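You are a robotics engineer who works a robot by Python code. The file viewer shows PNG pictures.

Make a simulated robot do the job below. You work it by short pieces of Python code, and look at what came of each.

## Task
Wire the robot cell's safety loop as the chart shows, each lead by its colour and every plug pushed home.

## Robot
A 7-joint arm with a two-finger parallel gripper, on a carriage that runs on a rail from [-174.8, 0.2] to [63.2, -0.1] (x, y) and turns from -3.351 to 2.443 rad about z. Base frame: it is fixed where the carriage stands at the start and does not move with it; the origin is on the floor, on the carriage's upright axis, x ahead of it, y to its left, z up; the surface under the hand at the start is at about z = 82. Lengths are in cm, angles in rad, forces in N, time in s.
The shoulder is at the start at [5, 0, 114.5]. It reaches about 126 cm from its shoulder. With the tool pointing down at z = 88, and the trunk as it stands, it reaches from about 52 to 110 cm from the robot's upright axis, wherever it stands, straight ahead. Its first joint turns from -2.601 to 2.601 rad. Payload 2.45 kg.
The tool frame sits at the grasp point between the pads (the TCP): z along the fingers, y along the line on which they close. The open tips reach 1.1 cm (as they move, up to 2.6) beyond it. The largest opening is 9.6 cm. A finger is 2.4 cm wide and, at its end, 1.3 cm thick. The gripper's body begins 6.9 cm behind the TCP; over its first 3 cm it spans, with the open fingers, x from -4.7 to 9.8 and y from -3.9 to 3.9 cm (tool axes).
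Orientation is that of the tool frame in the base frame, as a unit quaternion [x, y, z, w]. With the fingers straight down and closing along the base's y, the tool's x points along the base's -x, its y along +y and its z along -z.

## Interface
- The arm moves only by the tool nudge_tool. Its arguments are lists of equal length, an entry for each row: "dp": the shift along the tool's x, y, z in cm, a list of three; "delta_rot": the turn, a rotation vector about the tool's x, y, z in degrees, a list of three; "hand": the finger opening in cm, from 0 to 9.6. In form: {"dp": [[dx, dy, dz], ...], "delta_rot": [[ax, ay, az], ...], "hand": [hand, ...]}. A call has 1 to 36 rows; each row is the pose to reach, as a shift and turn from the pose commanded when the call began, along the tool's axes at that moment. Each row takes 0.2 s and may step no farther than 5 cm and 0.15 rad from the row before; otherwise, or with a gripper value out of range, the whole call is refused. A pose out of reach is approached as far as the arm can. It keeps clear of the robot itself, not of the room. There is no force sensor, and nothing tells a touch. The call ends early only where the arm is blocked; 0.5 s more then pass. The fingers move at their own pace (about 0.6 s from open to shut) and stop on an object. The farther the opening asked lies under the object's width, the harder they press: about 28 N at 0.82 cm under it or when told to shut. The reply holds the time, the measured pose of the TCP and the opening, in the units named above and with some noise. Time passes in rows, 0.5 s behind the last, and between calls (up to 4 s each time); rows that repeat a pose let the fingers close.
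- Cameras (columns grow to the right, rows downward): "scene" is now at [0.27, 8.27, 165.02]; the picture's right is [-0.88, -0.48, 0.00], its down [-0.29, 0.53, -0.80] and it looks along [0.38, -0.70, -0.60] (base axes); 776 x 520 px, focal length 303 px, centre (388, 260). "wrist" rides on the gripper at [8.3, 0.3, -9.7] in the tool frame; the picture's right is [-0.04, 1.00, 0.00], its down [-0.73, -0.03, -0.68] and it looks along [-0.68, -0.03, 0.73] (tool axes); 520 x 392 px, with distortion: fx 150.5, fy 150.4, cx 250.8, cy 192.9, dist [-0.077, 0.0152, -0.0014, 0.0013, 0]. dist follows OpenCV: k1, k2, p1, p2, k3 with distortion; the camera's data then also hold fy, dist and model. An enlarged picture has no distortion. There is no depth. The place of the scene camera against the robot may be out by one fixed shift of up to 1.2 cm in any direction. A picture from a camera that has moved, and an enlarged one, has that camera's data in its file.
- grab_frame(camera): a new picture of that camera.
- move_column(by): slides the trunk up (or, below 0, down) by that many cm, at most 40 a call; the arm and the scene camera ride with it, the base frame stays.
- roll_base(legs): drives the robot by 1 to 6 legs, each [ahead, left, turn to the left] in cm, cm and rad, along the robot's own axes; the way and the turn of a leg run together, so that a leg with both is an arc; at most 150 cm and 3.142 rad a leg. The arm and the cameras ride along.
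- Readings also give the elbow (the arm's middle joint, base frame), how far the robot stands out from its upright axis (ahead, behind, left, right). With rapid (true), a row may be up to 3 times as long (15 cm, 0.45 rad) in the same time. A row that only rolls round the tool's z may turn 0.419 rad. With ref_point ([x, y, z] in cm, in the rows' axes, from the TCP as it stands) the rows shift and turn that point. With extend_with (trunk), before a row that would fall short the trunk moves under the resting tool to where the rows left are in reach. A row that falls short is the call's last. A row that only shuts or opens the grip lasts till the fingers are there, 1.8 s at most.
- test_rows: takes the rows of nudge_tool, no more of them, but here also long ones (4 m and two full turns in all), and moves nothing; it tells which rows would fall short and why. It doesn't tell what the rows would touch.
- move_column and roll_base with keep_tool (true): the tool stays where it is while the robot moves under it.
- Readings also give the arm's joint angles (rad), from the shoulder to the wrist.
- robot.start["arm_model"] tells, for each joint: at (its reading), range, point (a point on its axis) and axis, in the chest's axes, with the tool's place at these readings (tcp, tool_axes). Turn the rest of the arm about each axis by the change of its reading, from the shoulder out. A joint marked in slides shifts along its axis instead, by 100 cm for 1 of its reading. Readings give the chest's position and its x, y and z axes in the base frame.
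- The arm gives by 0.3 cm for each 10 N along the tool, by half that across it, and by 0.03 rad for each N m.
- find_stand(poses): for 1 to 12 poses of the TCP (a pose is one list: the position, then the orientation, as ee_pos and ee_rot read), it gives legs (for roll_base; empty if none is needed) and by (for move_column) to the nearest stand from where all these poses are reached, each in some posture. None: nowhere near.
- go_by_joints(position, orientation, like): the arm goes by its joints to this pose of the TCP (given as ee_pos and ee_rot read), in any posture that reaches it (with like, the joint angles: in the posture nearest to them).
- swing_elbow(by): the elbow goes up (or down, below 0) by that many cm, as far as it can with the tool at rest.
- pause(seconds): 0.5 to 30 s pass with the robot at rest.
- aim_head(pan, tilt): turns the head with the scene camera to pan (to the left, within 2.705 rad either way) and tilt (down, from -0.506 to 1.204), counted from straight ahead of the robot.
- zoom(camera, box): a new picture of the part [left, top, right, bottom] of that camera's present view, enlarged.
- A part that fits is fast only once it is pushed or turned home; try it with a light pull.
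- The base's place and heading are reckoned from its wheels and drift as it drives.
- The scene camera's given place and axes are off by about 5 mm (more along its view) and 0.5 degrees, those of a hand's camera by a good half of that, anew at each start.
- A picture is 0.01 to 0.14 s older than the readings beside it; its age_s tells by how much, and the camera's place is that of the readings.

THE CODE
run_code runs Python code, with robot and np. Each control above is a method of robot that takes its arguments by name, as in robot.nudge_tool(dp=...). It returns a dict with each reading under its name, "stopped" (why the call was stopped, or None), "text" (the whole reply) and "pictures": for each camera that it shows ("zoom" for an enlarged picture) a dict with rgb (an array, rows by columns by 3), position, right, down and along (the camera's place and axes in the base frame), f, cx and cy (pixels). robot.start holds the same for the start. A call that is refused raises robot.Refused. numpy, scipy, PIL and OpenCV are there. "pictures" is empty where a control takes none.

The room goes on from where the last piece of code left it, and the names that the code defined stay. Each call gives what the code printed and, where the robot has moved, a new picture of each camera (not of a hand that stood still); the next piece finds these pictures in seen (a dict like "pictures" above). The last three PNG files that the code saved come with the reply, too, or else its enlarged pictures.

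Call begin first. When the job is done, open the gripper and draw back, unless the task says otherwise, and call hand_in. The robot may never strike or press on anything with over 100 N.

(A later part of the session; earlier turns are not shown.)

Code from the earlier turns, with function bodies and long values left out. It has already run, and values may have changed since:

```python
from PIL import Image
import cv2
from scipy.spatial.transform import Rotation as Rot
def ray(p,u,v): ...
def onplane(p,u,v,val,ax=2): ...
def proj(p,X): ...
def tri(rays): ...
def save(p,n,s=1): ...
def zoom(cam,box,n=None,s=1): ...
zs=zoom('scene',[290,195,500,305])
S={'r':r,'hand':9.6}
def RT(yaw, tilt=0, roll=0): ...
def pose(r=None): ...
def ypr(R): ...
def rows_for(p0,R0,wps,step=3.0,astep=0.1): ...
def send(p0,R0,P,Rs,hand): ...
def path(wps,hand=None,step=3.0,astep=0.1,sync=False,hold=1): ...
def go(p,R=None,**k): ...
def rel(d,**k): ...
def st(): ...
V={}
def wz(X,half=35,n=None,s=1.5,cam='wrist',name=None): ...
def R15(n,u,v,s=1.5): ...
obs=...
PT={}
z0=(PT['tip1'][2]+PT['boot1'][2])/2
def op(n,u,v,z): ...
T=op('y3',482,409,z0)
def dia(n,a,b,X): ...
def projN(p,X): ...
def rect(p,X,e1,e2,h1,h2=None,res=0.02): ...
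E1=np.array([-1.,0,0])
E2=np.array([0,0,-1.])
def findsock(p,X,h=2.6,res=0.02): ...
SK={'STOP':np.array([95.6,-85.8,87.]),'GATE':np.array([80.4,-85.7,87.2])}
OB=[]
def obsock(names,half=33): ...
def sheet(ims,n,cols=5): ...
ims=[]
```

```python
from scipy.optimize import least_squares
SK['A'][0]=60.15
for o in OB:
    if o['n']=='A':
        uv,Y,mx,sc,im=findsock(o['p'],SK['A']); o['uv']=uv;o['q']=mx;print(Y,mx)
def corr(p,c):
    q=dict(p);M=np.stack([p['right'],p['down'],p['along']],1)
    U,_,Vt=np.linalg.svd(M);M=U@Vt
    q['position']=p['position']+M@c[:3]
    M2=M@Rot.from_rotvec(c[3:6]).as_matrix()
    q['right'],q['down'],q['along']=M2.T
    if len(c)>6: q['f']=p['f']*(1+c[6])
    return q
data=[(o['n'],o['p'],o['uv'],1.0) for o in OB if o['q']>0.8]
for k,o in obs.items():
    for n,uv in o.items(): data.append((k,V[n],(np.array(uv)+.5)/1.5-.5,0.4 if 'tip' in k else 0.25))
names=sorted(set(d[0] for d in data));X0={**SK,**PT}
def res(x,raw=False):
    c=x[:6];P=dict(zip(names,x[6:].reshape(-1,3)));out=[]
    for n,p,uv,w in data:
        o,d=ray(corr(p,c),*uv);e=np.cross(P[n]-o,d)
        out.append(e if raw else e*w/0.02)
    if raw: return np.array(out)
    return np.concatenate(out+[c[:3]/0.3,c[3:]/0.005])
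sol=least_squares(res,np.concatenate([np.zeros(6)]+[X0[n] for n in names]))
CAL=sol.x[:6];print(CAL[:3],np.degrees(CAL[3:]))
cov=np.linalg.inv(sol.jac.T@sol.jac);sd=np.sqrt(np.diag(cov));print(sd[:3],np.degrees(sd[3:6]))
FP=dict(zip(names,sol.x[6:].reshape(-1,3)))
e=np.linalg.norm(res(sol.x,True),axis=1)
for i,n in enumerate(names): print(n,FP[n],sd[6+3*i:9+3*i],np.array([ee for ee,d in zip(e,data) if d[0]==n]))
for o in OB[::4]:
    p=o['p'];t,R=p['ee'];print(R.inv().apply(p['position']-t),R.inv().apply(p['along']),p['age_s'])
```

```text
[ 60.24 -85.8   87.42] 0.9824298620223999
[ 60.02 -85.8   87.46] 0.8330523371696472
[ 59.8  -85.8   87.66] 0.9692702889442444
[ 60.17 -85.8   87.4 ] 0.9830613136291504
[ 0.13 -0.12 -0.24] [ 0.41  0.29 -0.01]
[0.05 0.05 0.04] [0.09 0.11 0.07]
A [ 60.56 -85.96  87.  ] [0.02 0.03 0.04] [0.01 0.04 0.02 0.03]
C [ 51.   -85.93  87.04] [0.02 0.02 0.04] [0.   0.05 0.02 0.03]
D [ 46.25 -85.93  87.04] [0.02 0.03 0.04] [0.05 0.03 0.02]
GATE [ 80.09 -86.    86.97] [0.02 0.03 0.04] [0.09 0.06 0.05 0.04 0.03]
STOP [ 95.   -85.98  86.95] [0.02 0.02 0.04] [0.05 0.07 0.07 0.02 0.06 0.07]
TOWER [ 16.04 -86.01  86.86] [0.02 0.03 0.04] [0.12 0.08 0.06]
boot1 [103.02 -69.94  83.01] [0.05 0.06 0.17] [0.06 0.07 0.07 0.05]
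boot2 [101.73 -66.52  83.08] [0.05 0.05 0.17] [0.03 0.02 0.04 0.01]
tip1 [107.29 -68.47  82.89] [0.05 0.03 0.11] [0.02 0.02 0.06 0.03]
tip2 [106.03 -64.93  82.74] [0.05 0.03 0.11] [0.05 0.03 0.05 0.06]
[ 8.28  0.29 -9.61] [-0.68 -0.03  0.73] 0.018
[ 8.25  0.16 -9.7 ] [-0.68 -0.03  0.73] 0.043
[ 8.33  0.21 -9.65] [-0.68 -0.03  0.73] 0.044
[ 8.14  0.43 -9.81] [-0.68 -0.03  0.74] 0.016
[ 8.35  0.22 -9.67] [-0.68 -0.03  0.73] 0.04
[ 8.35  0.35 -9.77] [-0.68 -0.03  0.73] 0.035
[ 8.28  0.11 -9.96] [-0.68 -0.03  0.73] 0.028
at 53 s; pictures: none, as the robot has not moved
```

```python
def settle(t=0.5):
    S['r']=robot.pause(seconds=t); return pose()
def camrel():
    t,R=settle(); p=robot.grab_frame(camera='wrist')['pictures']['wrist']
    with np.printoptions(precision=3): print(t,ypr(R),R.inv().apply(p['position']-t),R.inv().apply(p['along']),R.inv().apply(p['right']))
print(pose()[0]);camrel();camrel()
for p,R in [([46,-80,90],RT(-90,15)),([60.5,-80,89],RT(-90,15)),([80,-80,89],RT(-90,15))]:
    go(p,R,sync=True,hold=2);st();camrel();camrel()
```

```text
[ 13.21 -77.84  91.86]
[ 13.22 -77.85  91.86] [-55.031  14.859   0.093] [ 8.375  0.173 -9.681] [-0.679 -0.03   0.733] [-0.042  0.999  0.002]
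[ 13.22 -77.85  91.86] [-55.246  14.898   0.018] [ 8.363  0.132 -9.686] [-0.679 -0.027  0.734] [-0.039  0.999  0.   ]
pos [ 45.94 -80.09  89.97] ypr [-89.88  14.79  -0.34] w 9.6 cmd [ 46. -80.  90.] [-90.  15.   0.] j [1.667, 1.524, 0.145, 0.145, 0.021, -1.265, -0.103] t 56.7
[ 45.92 -80.09  89.96] [-89.86   14.793  -0.182] [ 8.18   0.292 -9.753] [-0.679 -0.028  0.733] [-0.04   0.999  0.   ]
[ 45.92 -80.09  89.96] [-89.86   14.793  -0.182] [ 8.178  0.292 -9.762] [-0.679 -0.028  0.733] [-0.04   0.999  0.   ]
pos [ 60.59 -80.25  89.07] ypr [-90.38  15.29   0.21] w 9.6 cmd [ 60.5 -80.   89. ] [-90.  15.   0.] j [1.473, 1.511, 0.145, 0.145, -0.024, -1.248, 0.11] t 59.3
[ 60.57 -80.25  89.08] [-90.289  15.194   0.284] [ 8.543  0.211 -9.832] [-0.677 -0.029  0.735] [-0.041  0.999  0.001]
[ 60.57 -80.25  89.07] [-90.289  15.194   0.284] [ 8.54   0.211 -9.841] [-0.677 -0.029  0.735] [-0.041  0.999  0.001]
pos [ 80.03 -79.97  88.78] ypr [-90.    15.11   0.  ] w 9.6 cmd [ 80. -80.  89.] [-90.  15.   0.] j [1.223, 1.511, 0.164, 0.164, -0.094, -1.264, 0.365] t 62.4
[ 80.01 -79.97  88.78] [-90.     15.114   0.   ] [ 8.552  0.22  -9.871] [-0.678 -0.026  0.734] [-0.039  0.999 -0.001]
[ 80.01 -79.97  88.78] [-90.     15.114   0.   ] [ 8.552  0.22  -9.871] [-0.678 -0.026  0.734] [-0.039  0.999 -0.001]
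at 63 s; pictures: scene, wrist
```

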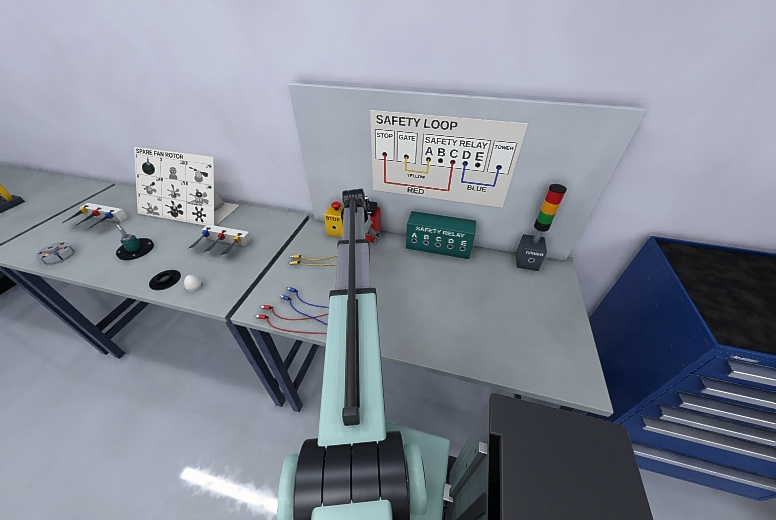

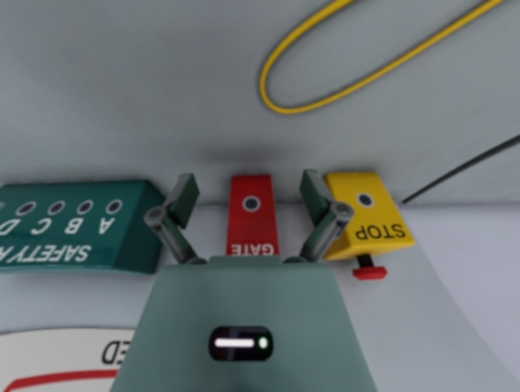

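```python
seenp={};A_=[];B_=[]
for p in [o['p'] for o in OB]+list(V.values()):
    k=tuple(np.round(p['position'],0))
    if k in seenp: continue
    seenp[k]=1;t,R=p['ee'];q=corr(p,CAL)
    A_.append(R.inv().apply(q['position']-t));B_.append((R.inv()*Rot.from_matrix(np.stack([q['right'],q['down'],q['along']],1))).as_quat())
CP=np.mean(A_,0);CR=Rot.from_quat(B_).mean();print(len(A_),CP,np.std(A_,0),CR.as_matrix())
def toolof(q):
    R=Rot.from_matrix(np.stack([q['right'],q['down'],q['along']],1))*CR.inv()
    return q['position']-R.apply(CP),R
def tp():
    return toolof(corr(robot.grab_frame(camera='wrist')['pictures']['wrist'],CAL))
def sync():
    settle();S['cmd']=tp();return S['cmd']
def st():
    p,R=tp(); print('cam-pos',p,ypr(R),'| ee',pose()[0],'w',S['r']['width'],'| cmd',S['cmd'][0],ypr(S['cmd'][1]),'t',S['r']['t'])
def wz(X,half=33,n=None,s=1.5,cam='wrist',name=None):
    p=robot.grab_frame(camera=cam)['pictures'][cam]
    if cam=='wrist':p=corr(p,CAL)
    u,v=proj(p,X)
    H,W=p['rgb'].shape[:2]
    hw=half*W/H
    u=np.clip(u,hw,W-hw);v=np.clip(v,half,H-half)
    z=zoom(cam,[u-hw,v-half,u+hw,v+half],n,s)
    if cam=='wrist':z=corr(z,CAL)
    if name: V[name]=z
    return z
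for n in ['A','C','D','GATE','STOP','TOWER']: SK[n]=FP[n].copy()
sync()
path([([75,-65,100],RT(-60,15)),([70,-55,108],RT(0,75))],hand=1.4,hold=2);st()
t,R=tp()
wz(t+R.apply([0,0,-3]),44,'a.png',s=1,cam='scene',name='f0')
wz(t+R.apply([0,0,1]),40,'b.png',name='fw0')
```

```text
18 [ 8.56  0.42 -9.82] [0.07 0.09 0.09] [[-0.04 -0.74 -0.67]
 [ 1.   -0.03 -0.02]
 [-0.   -0.67  0.74]]
cam-pos [ 69.89 -55.1  108.41] [-0.14 75.01 -0.06] | ee [ 70.05 -55.27 108.12] w 1.34 | cmd [ 70. -55. 108.] [-0. 75.  0.] t 68.8
at 69 s; pictures: scene, wrist, a.png, b.png
```

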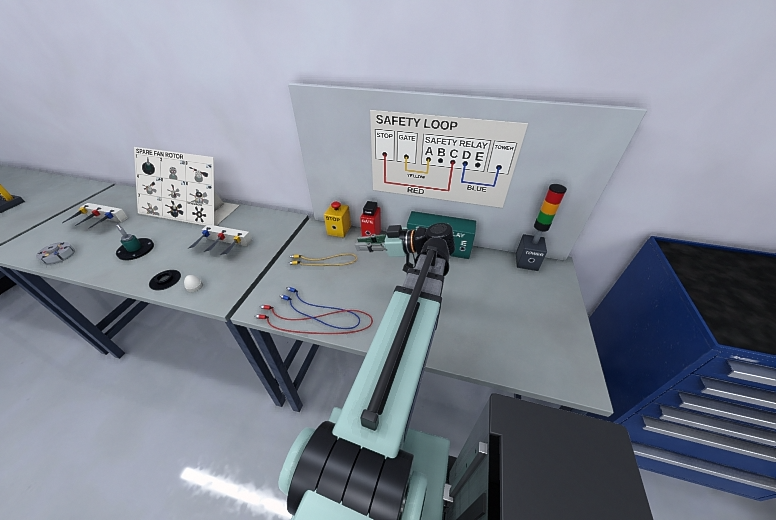

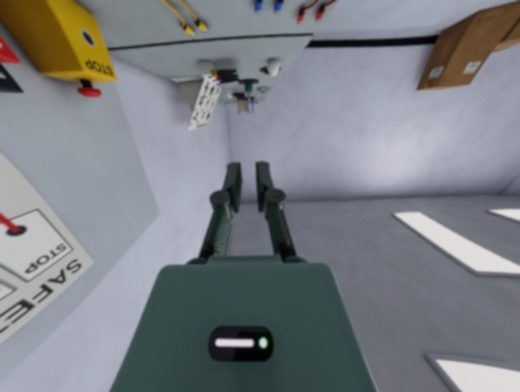

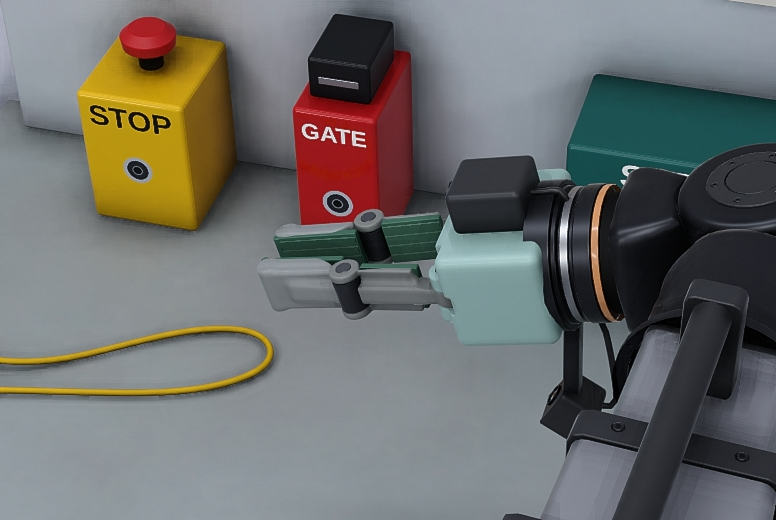

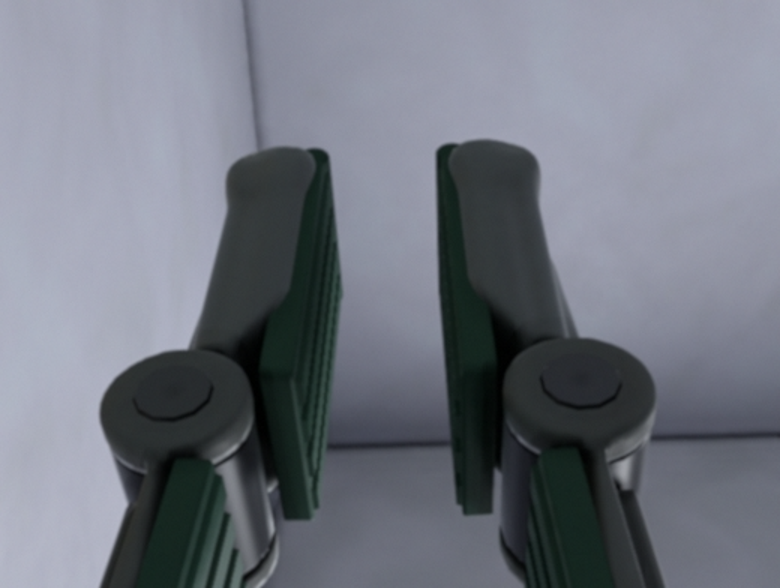

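```python
def tray(z,u,v,s=1.5):
    t,R=toolof(z);o,d=ray(z,(u+.5)/s-.5,(v+.5)/s-.5);return R.inv().apply(o-t),R.inv().apply(d)
def tpl(z,u,v,ax,val,s=1.5):
    o,d=tray(z,u,v,s);return o+d*(val-o[ax])/d[ax]
z=V['fw0']
for uv,x in [((329,153),1.0),((437,149),1.0),((342,295),-1.0),((439,292),-1.0),((285,147),1.2),((487,140),1.2),((294,376),1.0),((464,372),1.0),((312,518),-1),((465,514),-1)]:
    print(uv,tpl(z,*uv,0,x))
t,R=toolof(z)
for P in [[0,0,0],[-1.2,1.3,2.6],[1.2,1.3,2.6],[-1.2,-1.3,2.6],[-4.7,0,-6.9]]: print(P,projN(V['f0'],t+R.apply(P)))
path([([75,-65,100],RT(-60,15))],hand=3.4,hold=2);st()
t,R=tp();z=wz(t+R.apply([0,0,1]),40,'b.png',name='fw1')
```

```text
(329, 153) [ 1.   -0.79  2.83]
(437, 149) [1.   0.65 2.84]
(342, 295) [-1.   -0.75  2.31]
(439, 292) [-1.    0.63  2.31]
(285, 147) [ 1.2  -1.35  2.68]
(487, 140) [1.2  1.3  2.68]
(294, 376) [ 1.   -0.95 -1.56]
(464, 372) [ 1.    0.81 -1.57]
(312, 518) [-1.   -0.94 -1.78]
(465, 514) [-1.    0.81 -1.78]
[0, 0, 0] [331.45 262.36]
[-1.2, 1.3, 2.6] [266.85 261.17]
[1.2, 1.3, 2.6] [282.2  299.77]
[-1.2, -1.3, 2.6] [284.95 228.63]
[-4.7, 0, -6.9] [438.32 176.1 ]
cam-pos [ 75.05 -65.22 100.08] [-59.9   14.76  -0.22] | ee [ 74.99 -65.2  100.27] w 3.35 | cmd [ 75. -65. 100.] [-60.  15.  -0.] t 72.2
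at 72 s; pictures: scene, wrist, b.png
```

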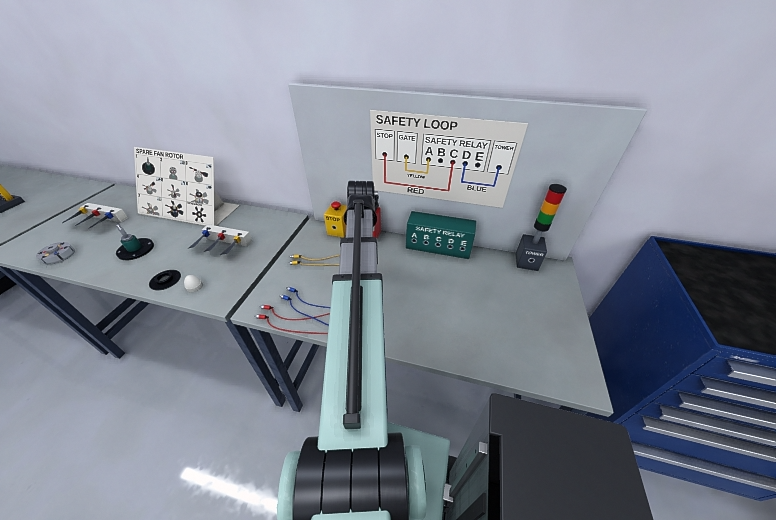

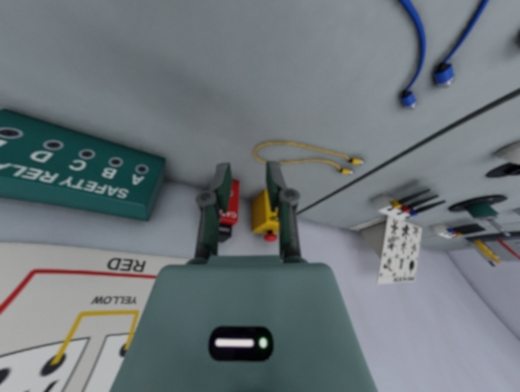

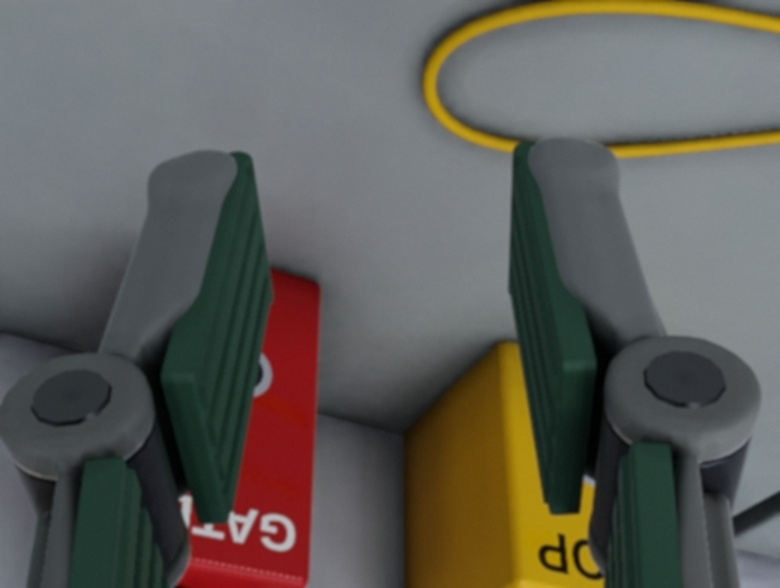

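```python
f0=V['f0']
for n,uv in dict(gsock=(337,203),ssock=(138,170),gtopL=(293,108),gtopR=(377,117),ghead_bot=(365,103),ghead_top=(365,66),stoptop=(187,107)).items():
    print(n,onplane(f0,*uv,-86,1),onplane(f0,*uv,-86.7,1))
print('button',onplane(f0,148,30,-90,1))
print('tower post',onplane(zs,673,316,onplane(zs,686,346,-86,1)[2],2),onplane(zs,686,346,-86,1), 'lamp',onplane(zs,660,232,-90,1),onplane(zs,712,240,-90,1),onplane(zs,683,262,-90,1))
TILT=15;ZP=82.73
def hv(yaw): return np.array([np.cos(np.radians(yaw)),np.sin(np.radians(yaw)),0])
def circ(c,ax,r,n=48):
    ax=ax/np.linalg.norm(ax);a=np.cross(ax,[0,0,1.]);a/=np.linalg.norm(a);b=np.cross(ax,a);t=np.linspace(0,2*np.pi,n,endpoint=False)
    return c+r*(np.cos(t)[:,None]*a+np.sin(t)[:,None]*b)
PARTS=[(0.05,0.8,.25,.25),(0.8,1.6,.735,.735),(1.6,3.6,.70,.70),(3.6,4.52,.45,.3)]
def overlay(z,plugs,n,s=1.5,socks=()):
    im=cv2.resize(z['rgb'],None,fx=s,fy=s,interpolation=cv2.INTER_CUBIC)
    def pl(P,col):
        cv2.polylines(im,[np.round(((P+.5)*s-.5)*16).astype(np.int32)],True,col,1,cv2.LINE_AA,4)
    for tip,ax in plugs:
        for a,b,r1,r2 in PARTS:
            P=projN(z,np.vstack([circ(tip-a*ax,ax,r1),circ(tip-b*ax,ax,r2)])).astype(np.float32)
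            pl(cv2.convexHull(P)[:,0],(0,255,0))
    for X in socks:
        for r_ in (1.08,.78,.3): pl(projN(z,circ(X,np.array([0,1.,0]),r_)),(255,0,255))
    if n: Image.fromarray(im).save(n)
    return im
def grasp_pose(tip,yaw,back=3.05,clear=0.17,tilt=TILT):
    R=RT(yaw,tilt);th=np.radians(tilt)
    zt=82.0+clear+2.58*np.cos(th)+1.15*np.sin(th)
    d=(zt-tip[2])/np.cos(th)
    return tip-back*hv(yaw)-R.apply([0,-0.06,d]),R,d
tip=FP['tip2'].copy();tip[2]=ZP;yaw=20.3
G,R,d=grasp_pose(tip,yaw);print(G,d)
sync()
path([(G+[0,0,14],R),(G+[0,0,4],R)],hand=2.8,hold=2);st()
z=wz(tip-2*hv(yaw),33,name='g0');t1=FP['tip1'].copy();t1[2]=ZP
_=overlay(z,[(tip,hv(yaw)),(t1,hv(18.9))],'a.png')
```

```text
gsock [ 80.81 -86.    86.69] [ 81.07 -86.7   86.11]
ssock [ 95.88 -86.    86.57] [ 96.25 -86.7   85.99]
gtopL [ 83.59 -86.    94.22] [ 83.86 -86.7   93.7 ]
gtopR [ 77.62 -86.    94.6 ] [ 77.85 -86.7   94.08]
ghead_bot [ 78.43 -86.    95.58] [ 78.67 -86.7   95.07]
ghead_top [ 78.32 -86.    98.52] [ 78.56 -86.7   98.03]
stoptop [ 91.42 -86.    92.86] [ 91.75 -86.7   92.33]
button [ 95.6 -90.   95.9]
tower post [ 16.33 -90.33  92.12] [ 13.73 -86.    92.12] lamp [ 19.27 -90.   102.08] [ 14.08 -90.   102.77] [ 16.41 -90.    99.31]
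[102.59 -66.14  84.96] 2.308386910266147
cam-pos [102.46 -66.05  89.14] [20.26 15.12 -0.04] | ee [102.61 -66.14  89.09] w 2.77 | cmd [102.59 -66.14  88.96] [20.3 15.   0. ] t 76.8
at 77 s; pictures: scene, wrist, a.png
```

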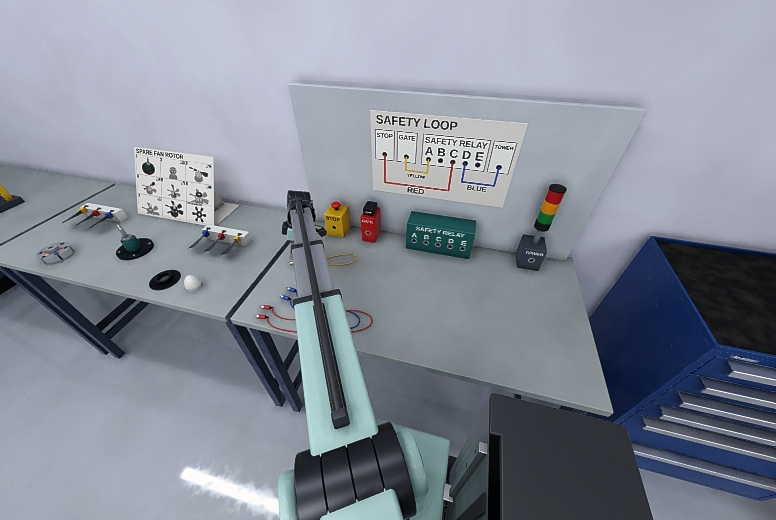

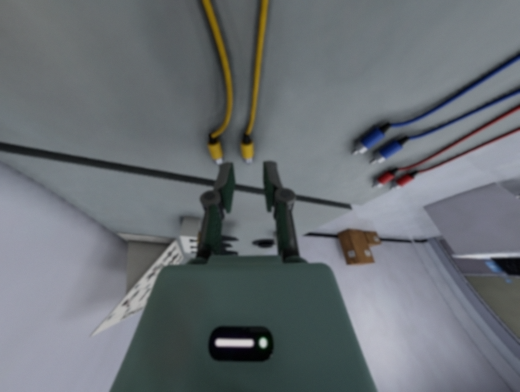

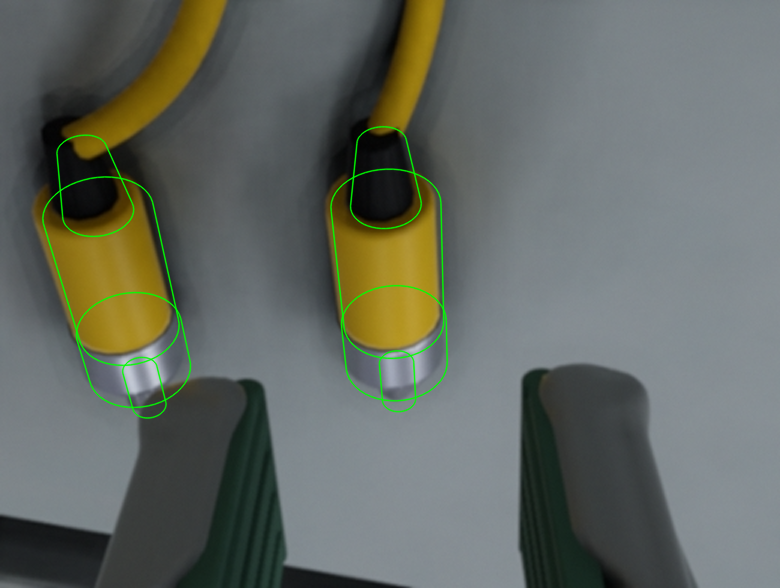

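```python
from scipy.optimize import minimize
def cmask(rgb,col):
    f=rgb.astype(np.float32)+4;r_,g,b=f[...,0],f[...,1],f[...,2]
    if col=='y': m=(np.minimum(r_,g*1.25)-b)/np.maximum(r_,30)/0.7
    if col=='r': m=(r_-np.maximum(g,b))/np.maximum(r_,30)/0.65
    if col=='b': m=(b-r_)/np.maximum(b,30)/0.65
    return np.clip((m-0.5)*2+0.5,0,1)
DIM=dict(L=2.0,r=0.70)
def hullmask(z,tip,ax,a,b,r1,r2,box):
    x0,y0,x1,y1=box
    P=projN(z,np.vstack([circ(tip-a*ax,ax,r1),circ(tip-b*ax,ax,r2)]))-[x0,y0]
    H=cv2.convexHull(P.astype(np.float32))[:,0].astype(float)
    e=np.roll(H,-1,0)-H;l=np.linalg.norm(e,axis=1);k=l>1e-3;H=H[k];e=e[k]/l[k,None]
    n=np.stack([e[:,1],-e[:,0]],1)
    if ((H.mean(0)-H)*n).sum()>0:n=-n
    yy,xx=np.mgrid[0:y1-y0:2,0:x1-x0:2]
    D=(np.stack([xx,yy],-1).reshape(-1,2)@n.T-(H*n).sum(1)).max(1).reshape(xx.shape)
    return D
def sig(D): return np.clip(0.5-D/3,0,1)
class PV:
    def __init__(s,z,col,tip,ax):
        s.z=z;P=projN(z,np.vstack([circ(tip-1.2*ax,ax,1.05),circ(tip-4.0*ax,ax,1.05)]))
        H,W=z['rgb'].shape[:2]
        s.box=[int(max(0,P[:,0].min())),int(max(0,P[:,1].min())),int(min(W,P[:,0].max())),int(min(H,P[:,1].max()))]
        x0,y0,x1,y1=s.box;s.M=cmask(z['rgb'],col)[y0:y1:2,x0:x1:2]
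        s.W=(hullmask(z,tip,ax,1.1,4.1,1.1,1.1,s.box)<0)&(hullmask(z,tip,ax,3.6,5.2,.55,.5,s.box)>0)
    def res(s,tip,ax,L=None,r=None):
        L=L or DIM['L'];r=r or DIM['r']
        m=sig(hullmask(s.z,tip,ax,1.6,1.6+L,r,r,s.box))
        if (s.z['position']-(tip-1.6*ax))@ax>0: m=m*(1-sig(hullmask(s.z,tip,ax,0.8,1.6,.735,.735,s.box)))
        return (m-s.M)[s.W]
for n in ['y0','y1','y2','y3']:
    if 'c' not in V[n]: V[n]=corr(V[n],CAL);V[n]['c']=1
for tip0,yaw0 in [(tip,20.3),(t1,18.9)]:
    pv=[PV(V[n],'y',tip0,hv(yaw0)) for n in ['y0','y1','y2','y3','g0']]
    f=lambda x:np.concatenate([p.res(x[:3],hv(x[3]*30),x[4],x[5]) for p in pv])
    s_=least_squares(f,[*tip0,yaw0/30,2.0,.7],diff_step=None,x_scale=1,jac=lambda x:np.stack([(f(x+e*0.01)-f(x-e*0.01))/0.02 for e in np.eye(6)],1),max_nfev=25)
    print(s_.x[:3],s_.x[3]*30,s_.x[4:],np.sqrt(np.mean(s_.fun**2)))
    PT[round(yaw0)]=s_.x
pls=[(PT[k][:3],hv(PT[k][3]*30)) for k in (20,19)]
sheet([overlay(V[n],pls,None,1.2) for n in ['y1','y2','y3','g0']],'a.png',2)
```

```text
[106.   -64.94  82.76] 21.03876314882154 [1.98 0.71] 0.12316139220094277
[107.26 -68.53  82.66] 19.759945608053144 [1.96 0.72] 0.12300614693676486
at 77 s; pictures: a.png
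```

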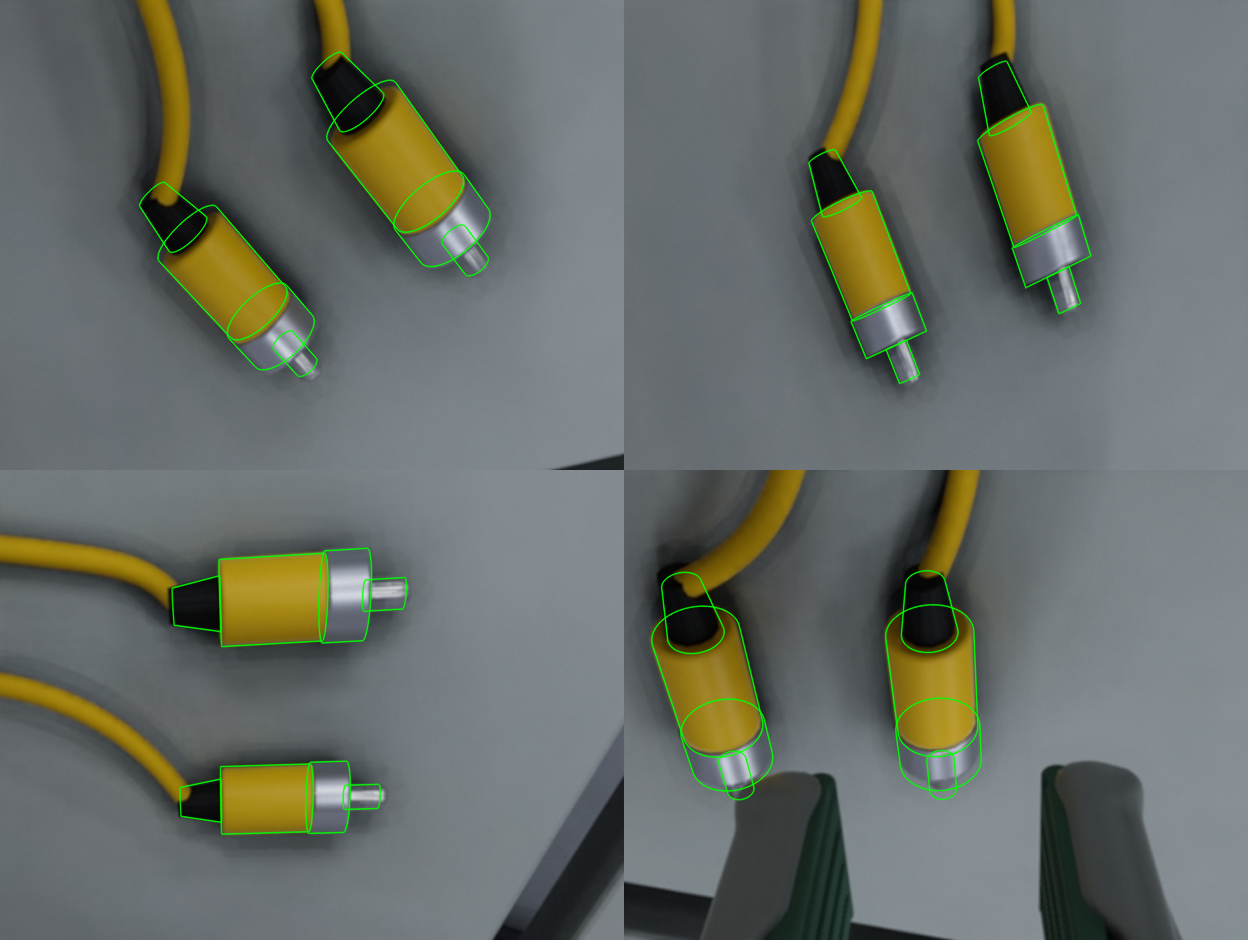

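```python
TILT=18;ZP=82.72;DIM.update(L=1.98,r=0.71)
def servo(p,R,n=3,tol=0.04,verbose=True):
    for i in range(n):
        t,Rm=tp();e=np.array(p)-t;er=R*Rm.inv()
        if verbose: print('  err',e,er.as_rotvec(degrees=True))
        if np.linalg.norm(e)<tol and er.magnitude()<0.008: break
        c,Rc=S['cmd']
        go(c+e,(er*Rc) if er.magnitude()>0.005 else Rc,hold=1)
    else:
        t,Rm=tp()
        if verbose: print('  err',np.array(p)-t,(R*Rm.inv()).as_rotvec(degrees=True))
tip=np.array([106.0,-64.94,ZP]);yaw=21.0
G,R,d=grasp_pose(tip,yaw,tilt=TILT,clear=0.15);print(G,d)
sync();go(G+[0,0,1.5],R);servo(G+[0,0,1.5],R)
rel([0,0,-1.2],step=0.6);servo(G+[0,0,0.3],R,n=1)
rel([0,0,-0.3]);st()
z=wz(tip-2*hv(yaw),33,name='g1')
_=overlay(z,[(tip,hv(yaw))],'a.png')
```

```text
[102.45 -66.24  84.96] 2.354324182852046
  err [-0.07 -0.04 -0.04] [-0.19 -0.08  0.17]
  err [-0.14 -0.15  0.05] [-0.29  0.07  0.15]
  err [ 0.15  0.14 -0.06] [0.23 0.17 0.19]
  err [-0.05 -0.08  0.15] [-0.14 -0.37 -0.15]
  err [-0.05  0.03  0.06] [-0.26 -0.33 -0.28]
  err [-0.06  0.03  0.17] [ 0.26 -0.27 -0.29]
cam-pos [102.57 -66.33  84.86] [21.24 17.72 -0.19] | ee [102.39 -66.32  84.72] w 2.77 | cmd [102.35 -66.26  84.97] [21.06 17.98 -0.33] t 82.3
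at 83 s; pictures: scene, wrist, a.png
```

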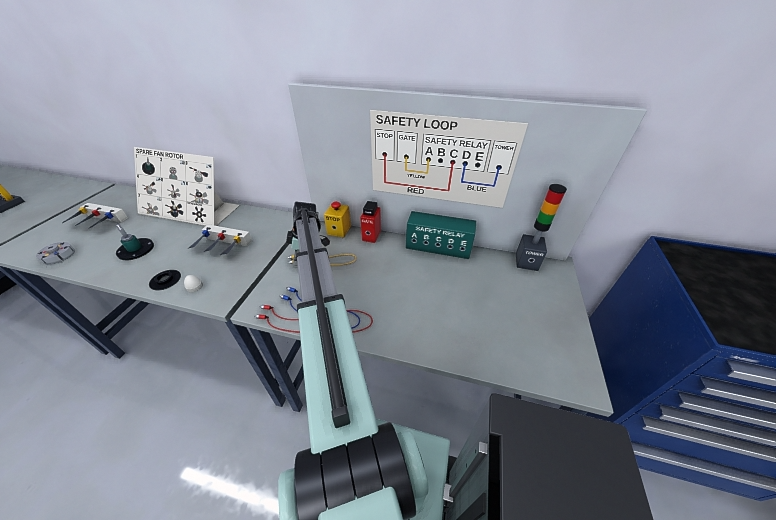

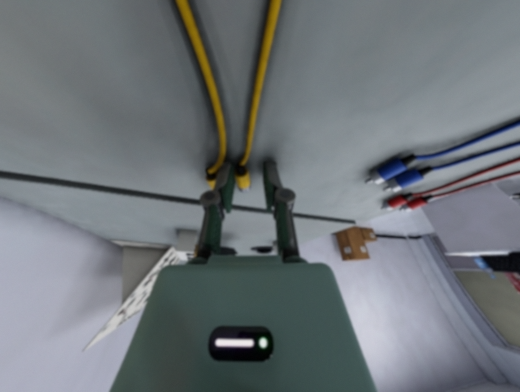

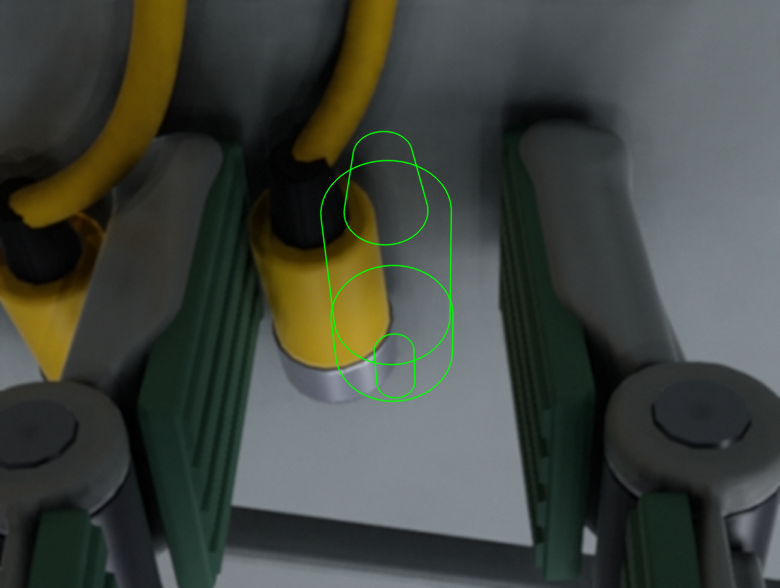

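```python
def grip(h,n=1):
    S['hand']=h
    S['r']=robot.nudge_tool(dp=[[0,0,0]]*n,delta_rot=[[0,0,0]]*n,hand=[float(h)]*n);return S['r']
def fitplug(zs_,col,tip,yaw,z=None,pitch=False):
    # x,y,yaw (z fixed unless several views)
    for it in range(2):
        pv=[PV(q,col,tip,hv(yaw)) for q in zs_]
        def f(x):
            t=np.array([x[0],x[1],z if z is not None else x[3]])
            return np.concatenate([p.res(t,hv(x[2]*30)) for p in pv])
        x0=[tip[0],tip[1],yaw/30]+([] if z is not None else [tip[2]])
        s_=least_squares(f,x0,jac=lambda x:np.stack([(f(x+e*0.015)-f(x-e*0.015))/0.03 for e in np.eye(len(x0))],1),max_nfev=25)
        x=s_.x;tip=np.array([x[0],x[1],z if z is not None else x[3]]);yaw=x[2]*30
    return tip,yaw,np.sqrt(np.mean(s_.fun**2))
grip(1.6,2);grip(0.4,3);st()
z=wz(tip-2*hv(yaw),33,name='g2')
t2,y2,e=fitplug([z],'y',tip,yaw,ZP);print(t2,y2,e)
t,R=toolof(z);HT=R.inv().apply(t2-t);HA=R.inv().apply(hv(y2));print(HT,HA)
_=overlay(z,[(t2,hv(y2))],'a.png')
```

```text
cam-pos [102.42 -66.13  84.96] [20.8  18.04 -0.31] | ee [102.35 -66.18  84.84] w 1.41 | cmd [102.35 -66.26  84.97] [21.06 17.98 -0.33] t 88.4
[106.27 -64.78  82.72] 20.392091382682665 0.153248596459502
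[-3.19 -0.09  3.39] [-0.95 -0.01  0.31]
at 88 s; pictures: scene, wrist, a.png
```

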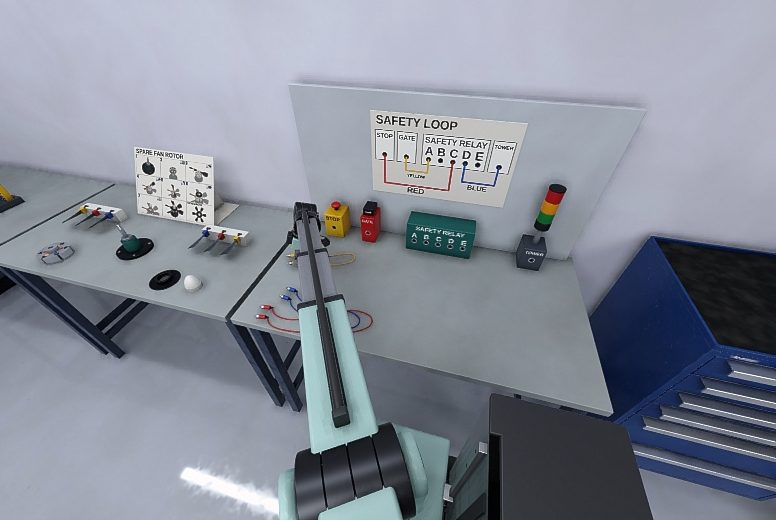

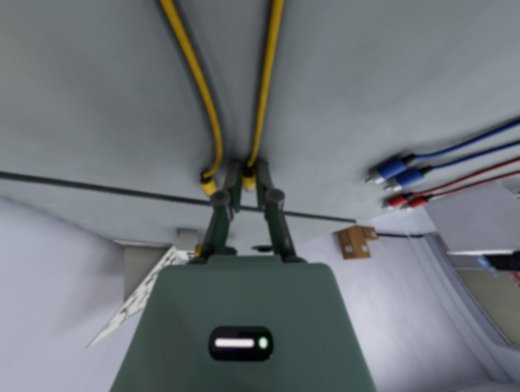

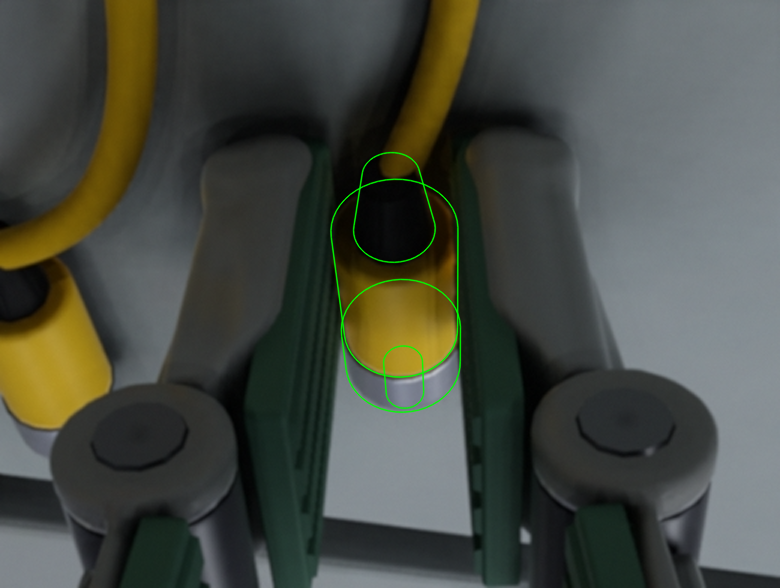

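```python
def held(z):
    t,R=toolof(z);return t+R.apply(HT),R.apply(HA)
rel([0,0,4],step=1.0);go([92,-68,91],RT(10,TILT),step=2);st()
t,R=tp();z=wz(t+R.apply(HT-2*HA),33,name='h0');_=overlay(z,[held(z)],'a.png')
zs1=wz(t+R.apply(HT-2*HA),43,cam='scene',name='hs0');im=overlay(zs1,[held(z)],None,3)
u,v=projN(zs1,held(z)[0])*3;u=int(u);v=int(v)
raw=cv2.resize(zs1['rgb'],None,fx=3,fy=3,interpolation=cv2.INTER_CUBIC)
sheet([raw[v-250:v+200,u-150:u+450],im[v-250:v+200,u-150:u+450]],'b.png',2)
```

```text
cam-pos [ 92.21 -68.    90.91] [ 9.84 18.06  0.1 ] | ee [ 92.09 -68.03  90.96] w 1.41 | cmd [ 92. -68.  91.] [10. 18.  0.] t 91.4
at 92 s; pictures: scene, wrist, a.png, b.png
```

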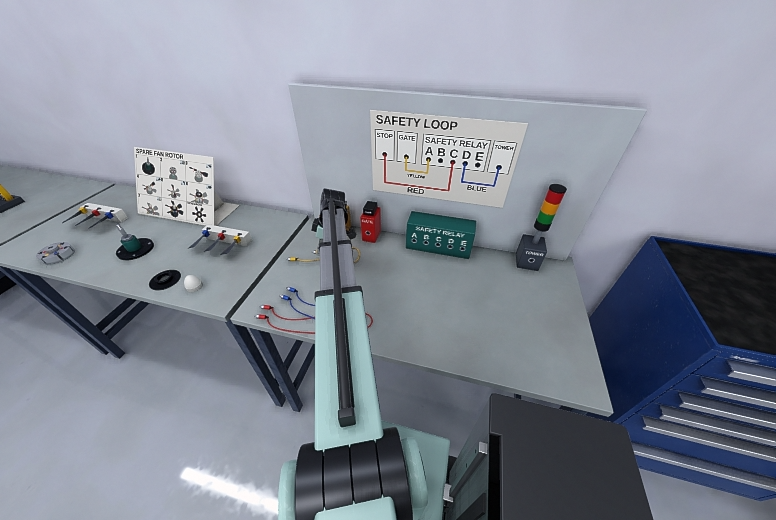

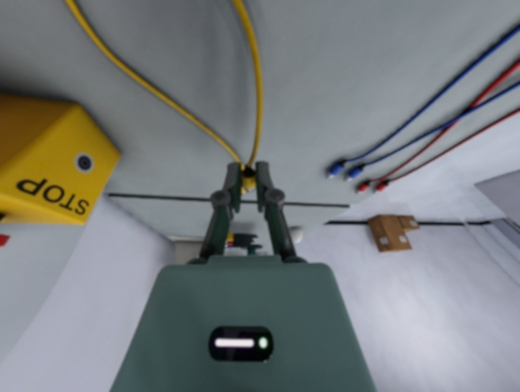

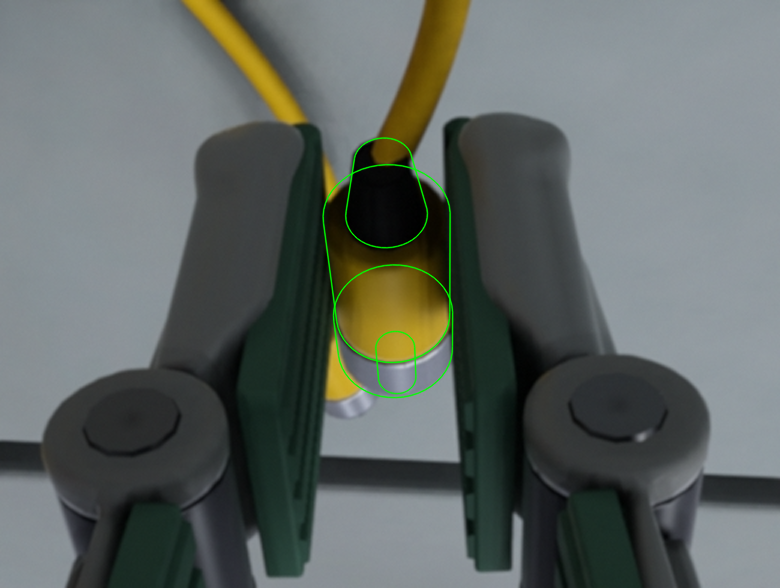

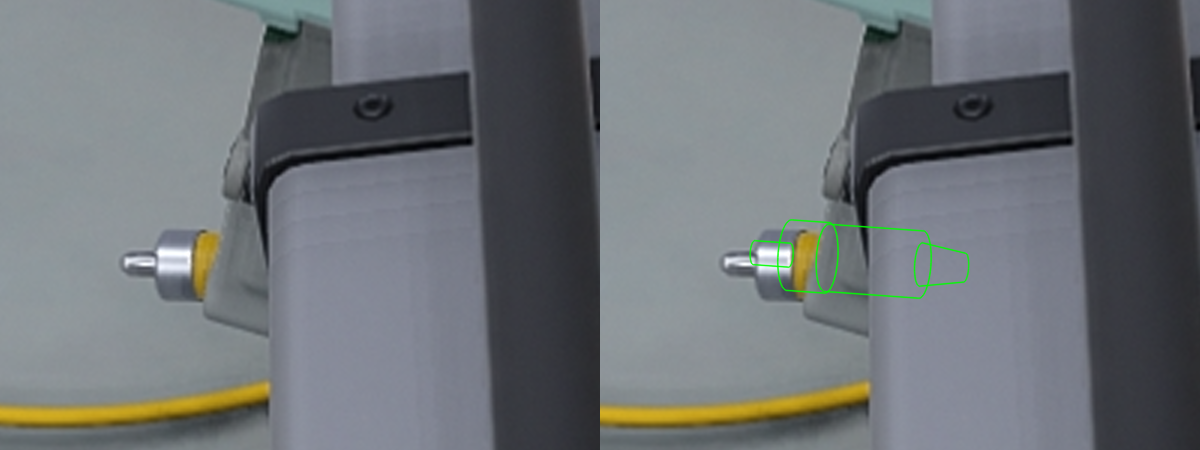

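```python
def aimR():
    R=RT(-90,TILT);a=R.apply(HA);b=np.array([0,-1.,0]);v=np.cross(a,b)
    return Rot.from_rotvec(v/np.linalg.norm(v)*np.arcsin(np.linalg.norm(v)))*R
def tcp_for(X,gap,R): return np.array(X)+[0,gap,0]-R.apply(HT)
def findhole(p,X,h=1.0,res=0.01):
    im=rect(p,X,E1,E2,h,res=res)
    g=cv2.GaussianBlur(im.mean(2).astype(np.float32),(0,0),1)
    n=int(0.5/res);a=np.arange(-n,n+1)*res;rr=np.hypot(a[None],a[:,None])
    T=np.where(rr<0.3,0.05,np.where(rr<0.39,0.6,0.15)).astype(np.float32);T=cv2.GaussianBlur(T,(0,0),2.5)
    m=cv2.matchTemplate(g,T,cv2.TM_CCOEFF_NORMED,mask=(rr<0.5).astype(np.float32))
    _,mx,_,(i,j)=cv2.minMaxLoc(m);c=(im.shape[0]-1)/2
    Y=np.array(X)+(i+n-c)*res*E1+(j+n-c)*res*E2
    return Y,mx
def look(sn,n=None):
    X=SK[sn];z=wz(X,33,name='last');Y,q=findhole(z,X);tip,ax=held(z)
    print(sn,'hole-nominal',Y-X,'q',round(q,2),'| tip-hole',tip-Y,'tip-nom',tip-X,'ax',ax)
    if n: overlay(z,[(tip,ax)],n,socks=[Y])
    return tip-Y,q
RI=aimR();print(ypr(RI))
sync()
path([([84,-72,92],RT(-50,TILT)),(tcp_for(SK['GATE'],6,RI),RI)],step=2)
go(tcp_for(SK['GATE'],2.5,RI),RI,step=1.5);st()
look('GATE','a.png')
for i in range(4):
    rel([0,0,0],hold=0);look('GATE')
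for i in range(2):
    settle();look('GATE')
```

```text
[-89.59  18.04  -0.  ]
cam-pos [ 80.03 -79.44  89.36] [-89.37  18.05  -0.22] | ee [ 80.1  -79.52  89.12] w 1.41 | cmd [ 80.15 -79.41  89.2 ] [-89.59  18.04  -0.  ] t 102.1
GATE hole-nominal [-0.14  0.    0.03] q 0.96 | tip-hole [0.03 2.47 0.12] tip-nom [-0.11  2.47  0.15] ax [ 0. -1.  0.]
GATE hole-nominal [-0.13  0.    0.02] q 0.95 | tip-hole [0.   2.48 0.13] tip-nom [-0.13  2.48  0.15] ax [ 0. -1.  0.]
GATE hole-nominal [-0.13  0.    0.02] q 0.96 | tip-hole [0.   2.49 0.13] tip-nom [-0.13  2.49  0.15] ax [ 0. -1.  0.]
GATE hole-nominal [-0.13  0.    0.02] q 0.95 | tip-hole [0.   2.49 0.13] tip-nom [-0.13  2.49  0.15] ax [ 0. -1.  0.]
GATE hole-nominal [-0.13  0.    0.02] q 0.95 | tip-hole [0.   2.49 0.13] tip-nom [-0.13  2.49  0.15] ax [ 0. -1.  0.]
GATE hole-nominal [-0.13  0.    0.01] q 0.95 | tip-hole [0.   2.49 0.14] tip-nom [-0.13  2.49  0.15] ax [ 0. -1.  0.]
GATE hole-nominal [-0.13  0.    0.01] q 0.95 | tip-hole [0.   2.49 0.14] tip-nom [-0.13  2.49  0.15] ax [ 0. -1.  0.]
at 104 s; pictures: scene, wrist, a.png
```

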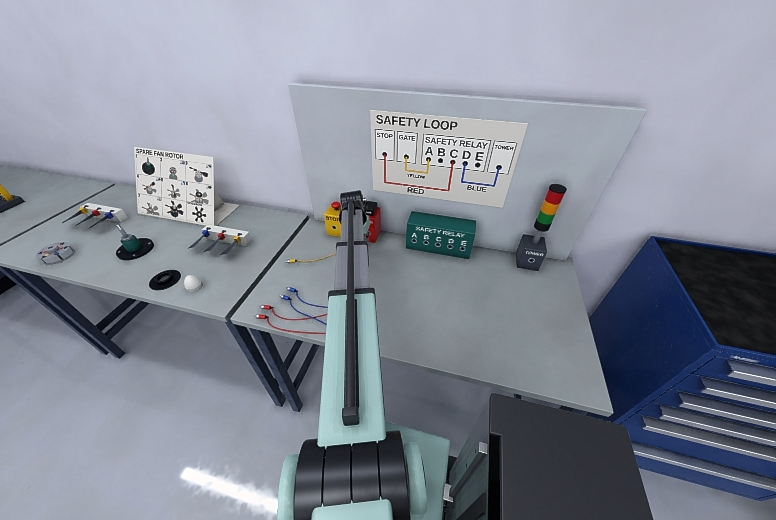

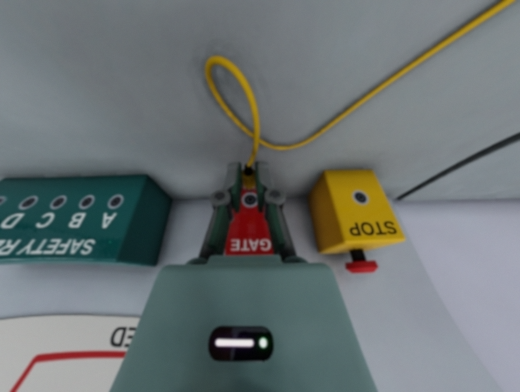

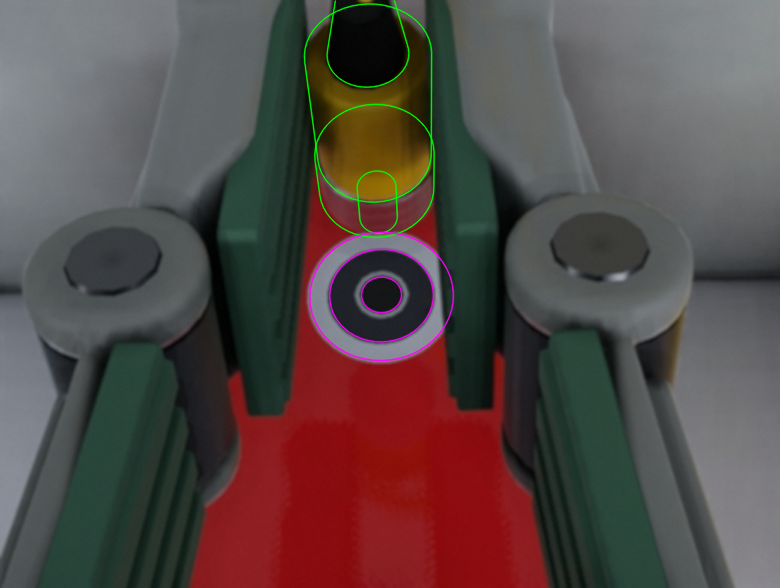

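```python
e,q=look('GATE')
rel([-e[0],-(e[1]-1.5),-e[2]],step=0.5);e,q=look('GATE')
rel([-e[0],-(e[1]-1.1),-e[2]],step=0.5);e,q=look('GATE','a.png');st()
```

```text
GATE hole-nominal [-0.13  0.    0.01] q 0.95 | tip-hole [0.   2.49 0.14] tip-nom [-0.13  2.49  0.15] ax [ 0. -1.  0.]
GATE hole-nominal [0.06 0.   0.01] q 0.96 | tip-hole [ 0.01  1.32 -0.12] tip-nom [ 0.07  1.32 -0.11] ax [ 0. -1.  0.]
GATE hole-nominal [-0.08  0.    0.  ] q 0.93 | tip-hole [-0.02  1.14  0.  ] tip-nom [-0.1   1.14  0.  ] ax [ 0. -1.  0.]
cam-pos [ 80.05 -80.77  89.21] [-89.37  18.09  -0.39] | ee [ 80.09 -80.66  89.24] w 1.41 | cmd [ 80.14 -80.62  89.18] [-89.59  18.04  -0.  ] t 105.6
at 106 s; pictures: scene, wrist, a.png
```

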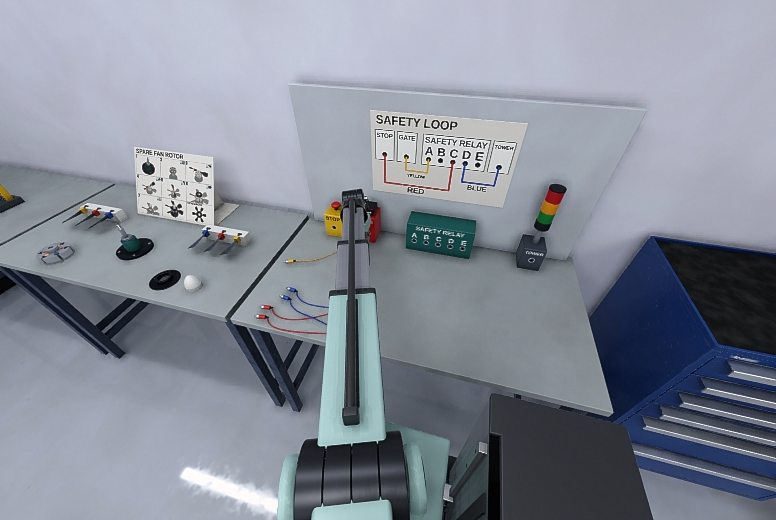

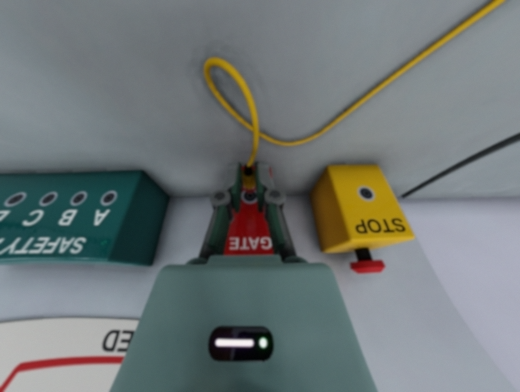

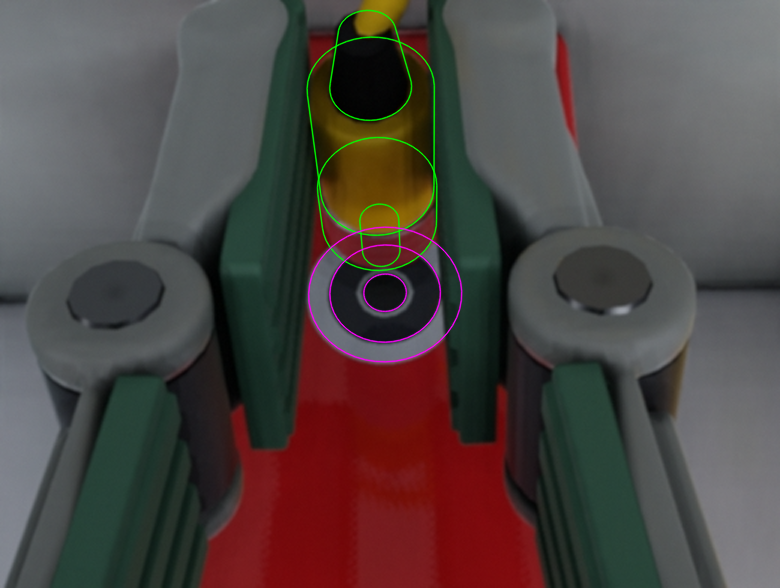

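```python
def loc(lms,verbose=False):
    ob=[]
    for n in lms:
        z=wz(SK[n],33);uv,Y,mx,sc,im=findsock(z,SK[n],h=1.8)
        if verbose: print(n,Y-SK[n],round(mx,2))
        if mx>0.8: ob.append((n,z,uv))
    def f(c):
        out=[c[:3]/0.12,c[3:]/0.004]
        for n,z,uv in ob:
            o,d=ray(corr(z,c),*uv);out.append(np.cross(SK[n]-o,d)/0.025)
        return np.concatenate(out)
    c=least_squares(f,np.zeros(6)).x
    return c,len(ob),z
def where(sn,lms,n=None):
    c,k,z=loc(lms);z=wz(SK[sn],33,name='last');zc=corr(z,c);tip,ax=held(zc)
    if n: overlay(zc,[(tip,ax)],n,socks=[SK[sn]])
    return tip-SK[sn],ax,k,held(z)[0]-SK[sn]
def push(sn,lms,steps,maxlag=0.3):
    if 'y0' not in S:
        e,ax,k,e2=where(sn,lms);S['y0']=e[1]-S['cmd'][0][1];print('start',e,ax,k)
    for s in steps:
        rel([0,-s,0],step=0.25);e,ax,k,e2=where(sn,lms,'a.png');cg=S['cmd'][0][1]+S['y0']
        print('cmd gap %.2f'%cg,'true',e,'lag %.2f'%(e[1]-cg),ax,k,'raw',e2,'w',S['r']['width'])
        if e[1]-cg>maxlag: break
LM=['A','C','STOP'];loc(LM,True)
push('GATE',LM,[0.7,0.4,0.3,0.3,0.25],0.25)
```

```text
A [0.38 0.   0.01] 0.98
C [0.58 0.   0.01] 0.98
STOP [-0.2   0.    0.02] 0.93
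start [-0.11  1.4   0.13] [ 0. -1.  0.] 3
cmd gap 0.70 true [-0.12  0.67  0.12] lag -0.03 [ 0. -1. -0.] 3 raw [-0.15  0.47  0.05] w 1.41
cmd gap 0.30 true [-0.08  0.23  0.09] lag -0.07 [ 0. -1.  0.] 3 raw [0.04 0.09 0.04] w 1.41
cmd gap -0.00 true [-0.22  0.07  0.09] lag 0.07 [ 0. -1.  0.] 3 raw [-0.24 -0.1   0.03] w 1.41
cmd gap -0.30 true [-0.18 -0.12  0.09] lag 0.18 [ 0.   -1.   -0.01] 3 raw [-0.16 -0.33  0.05] w 1.41
cmd gap -0.55 true [-0.19 -0.27  0.08] lag 0.28 [ 0.   -1.   -0.01] 2 raw [-0.13 -0.51 -0.05] w 1.41
at 111 s; pictures: scene, wrist, a.png
```

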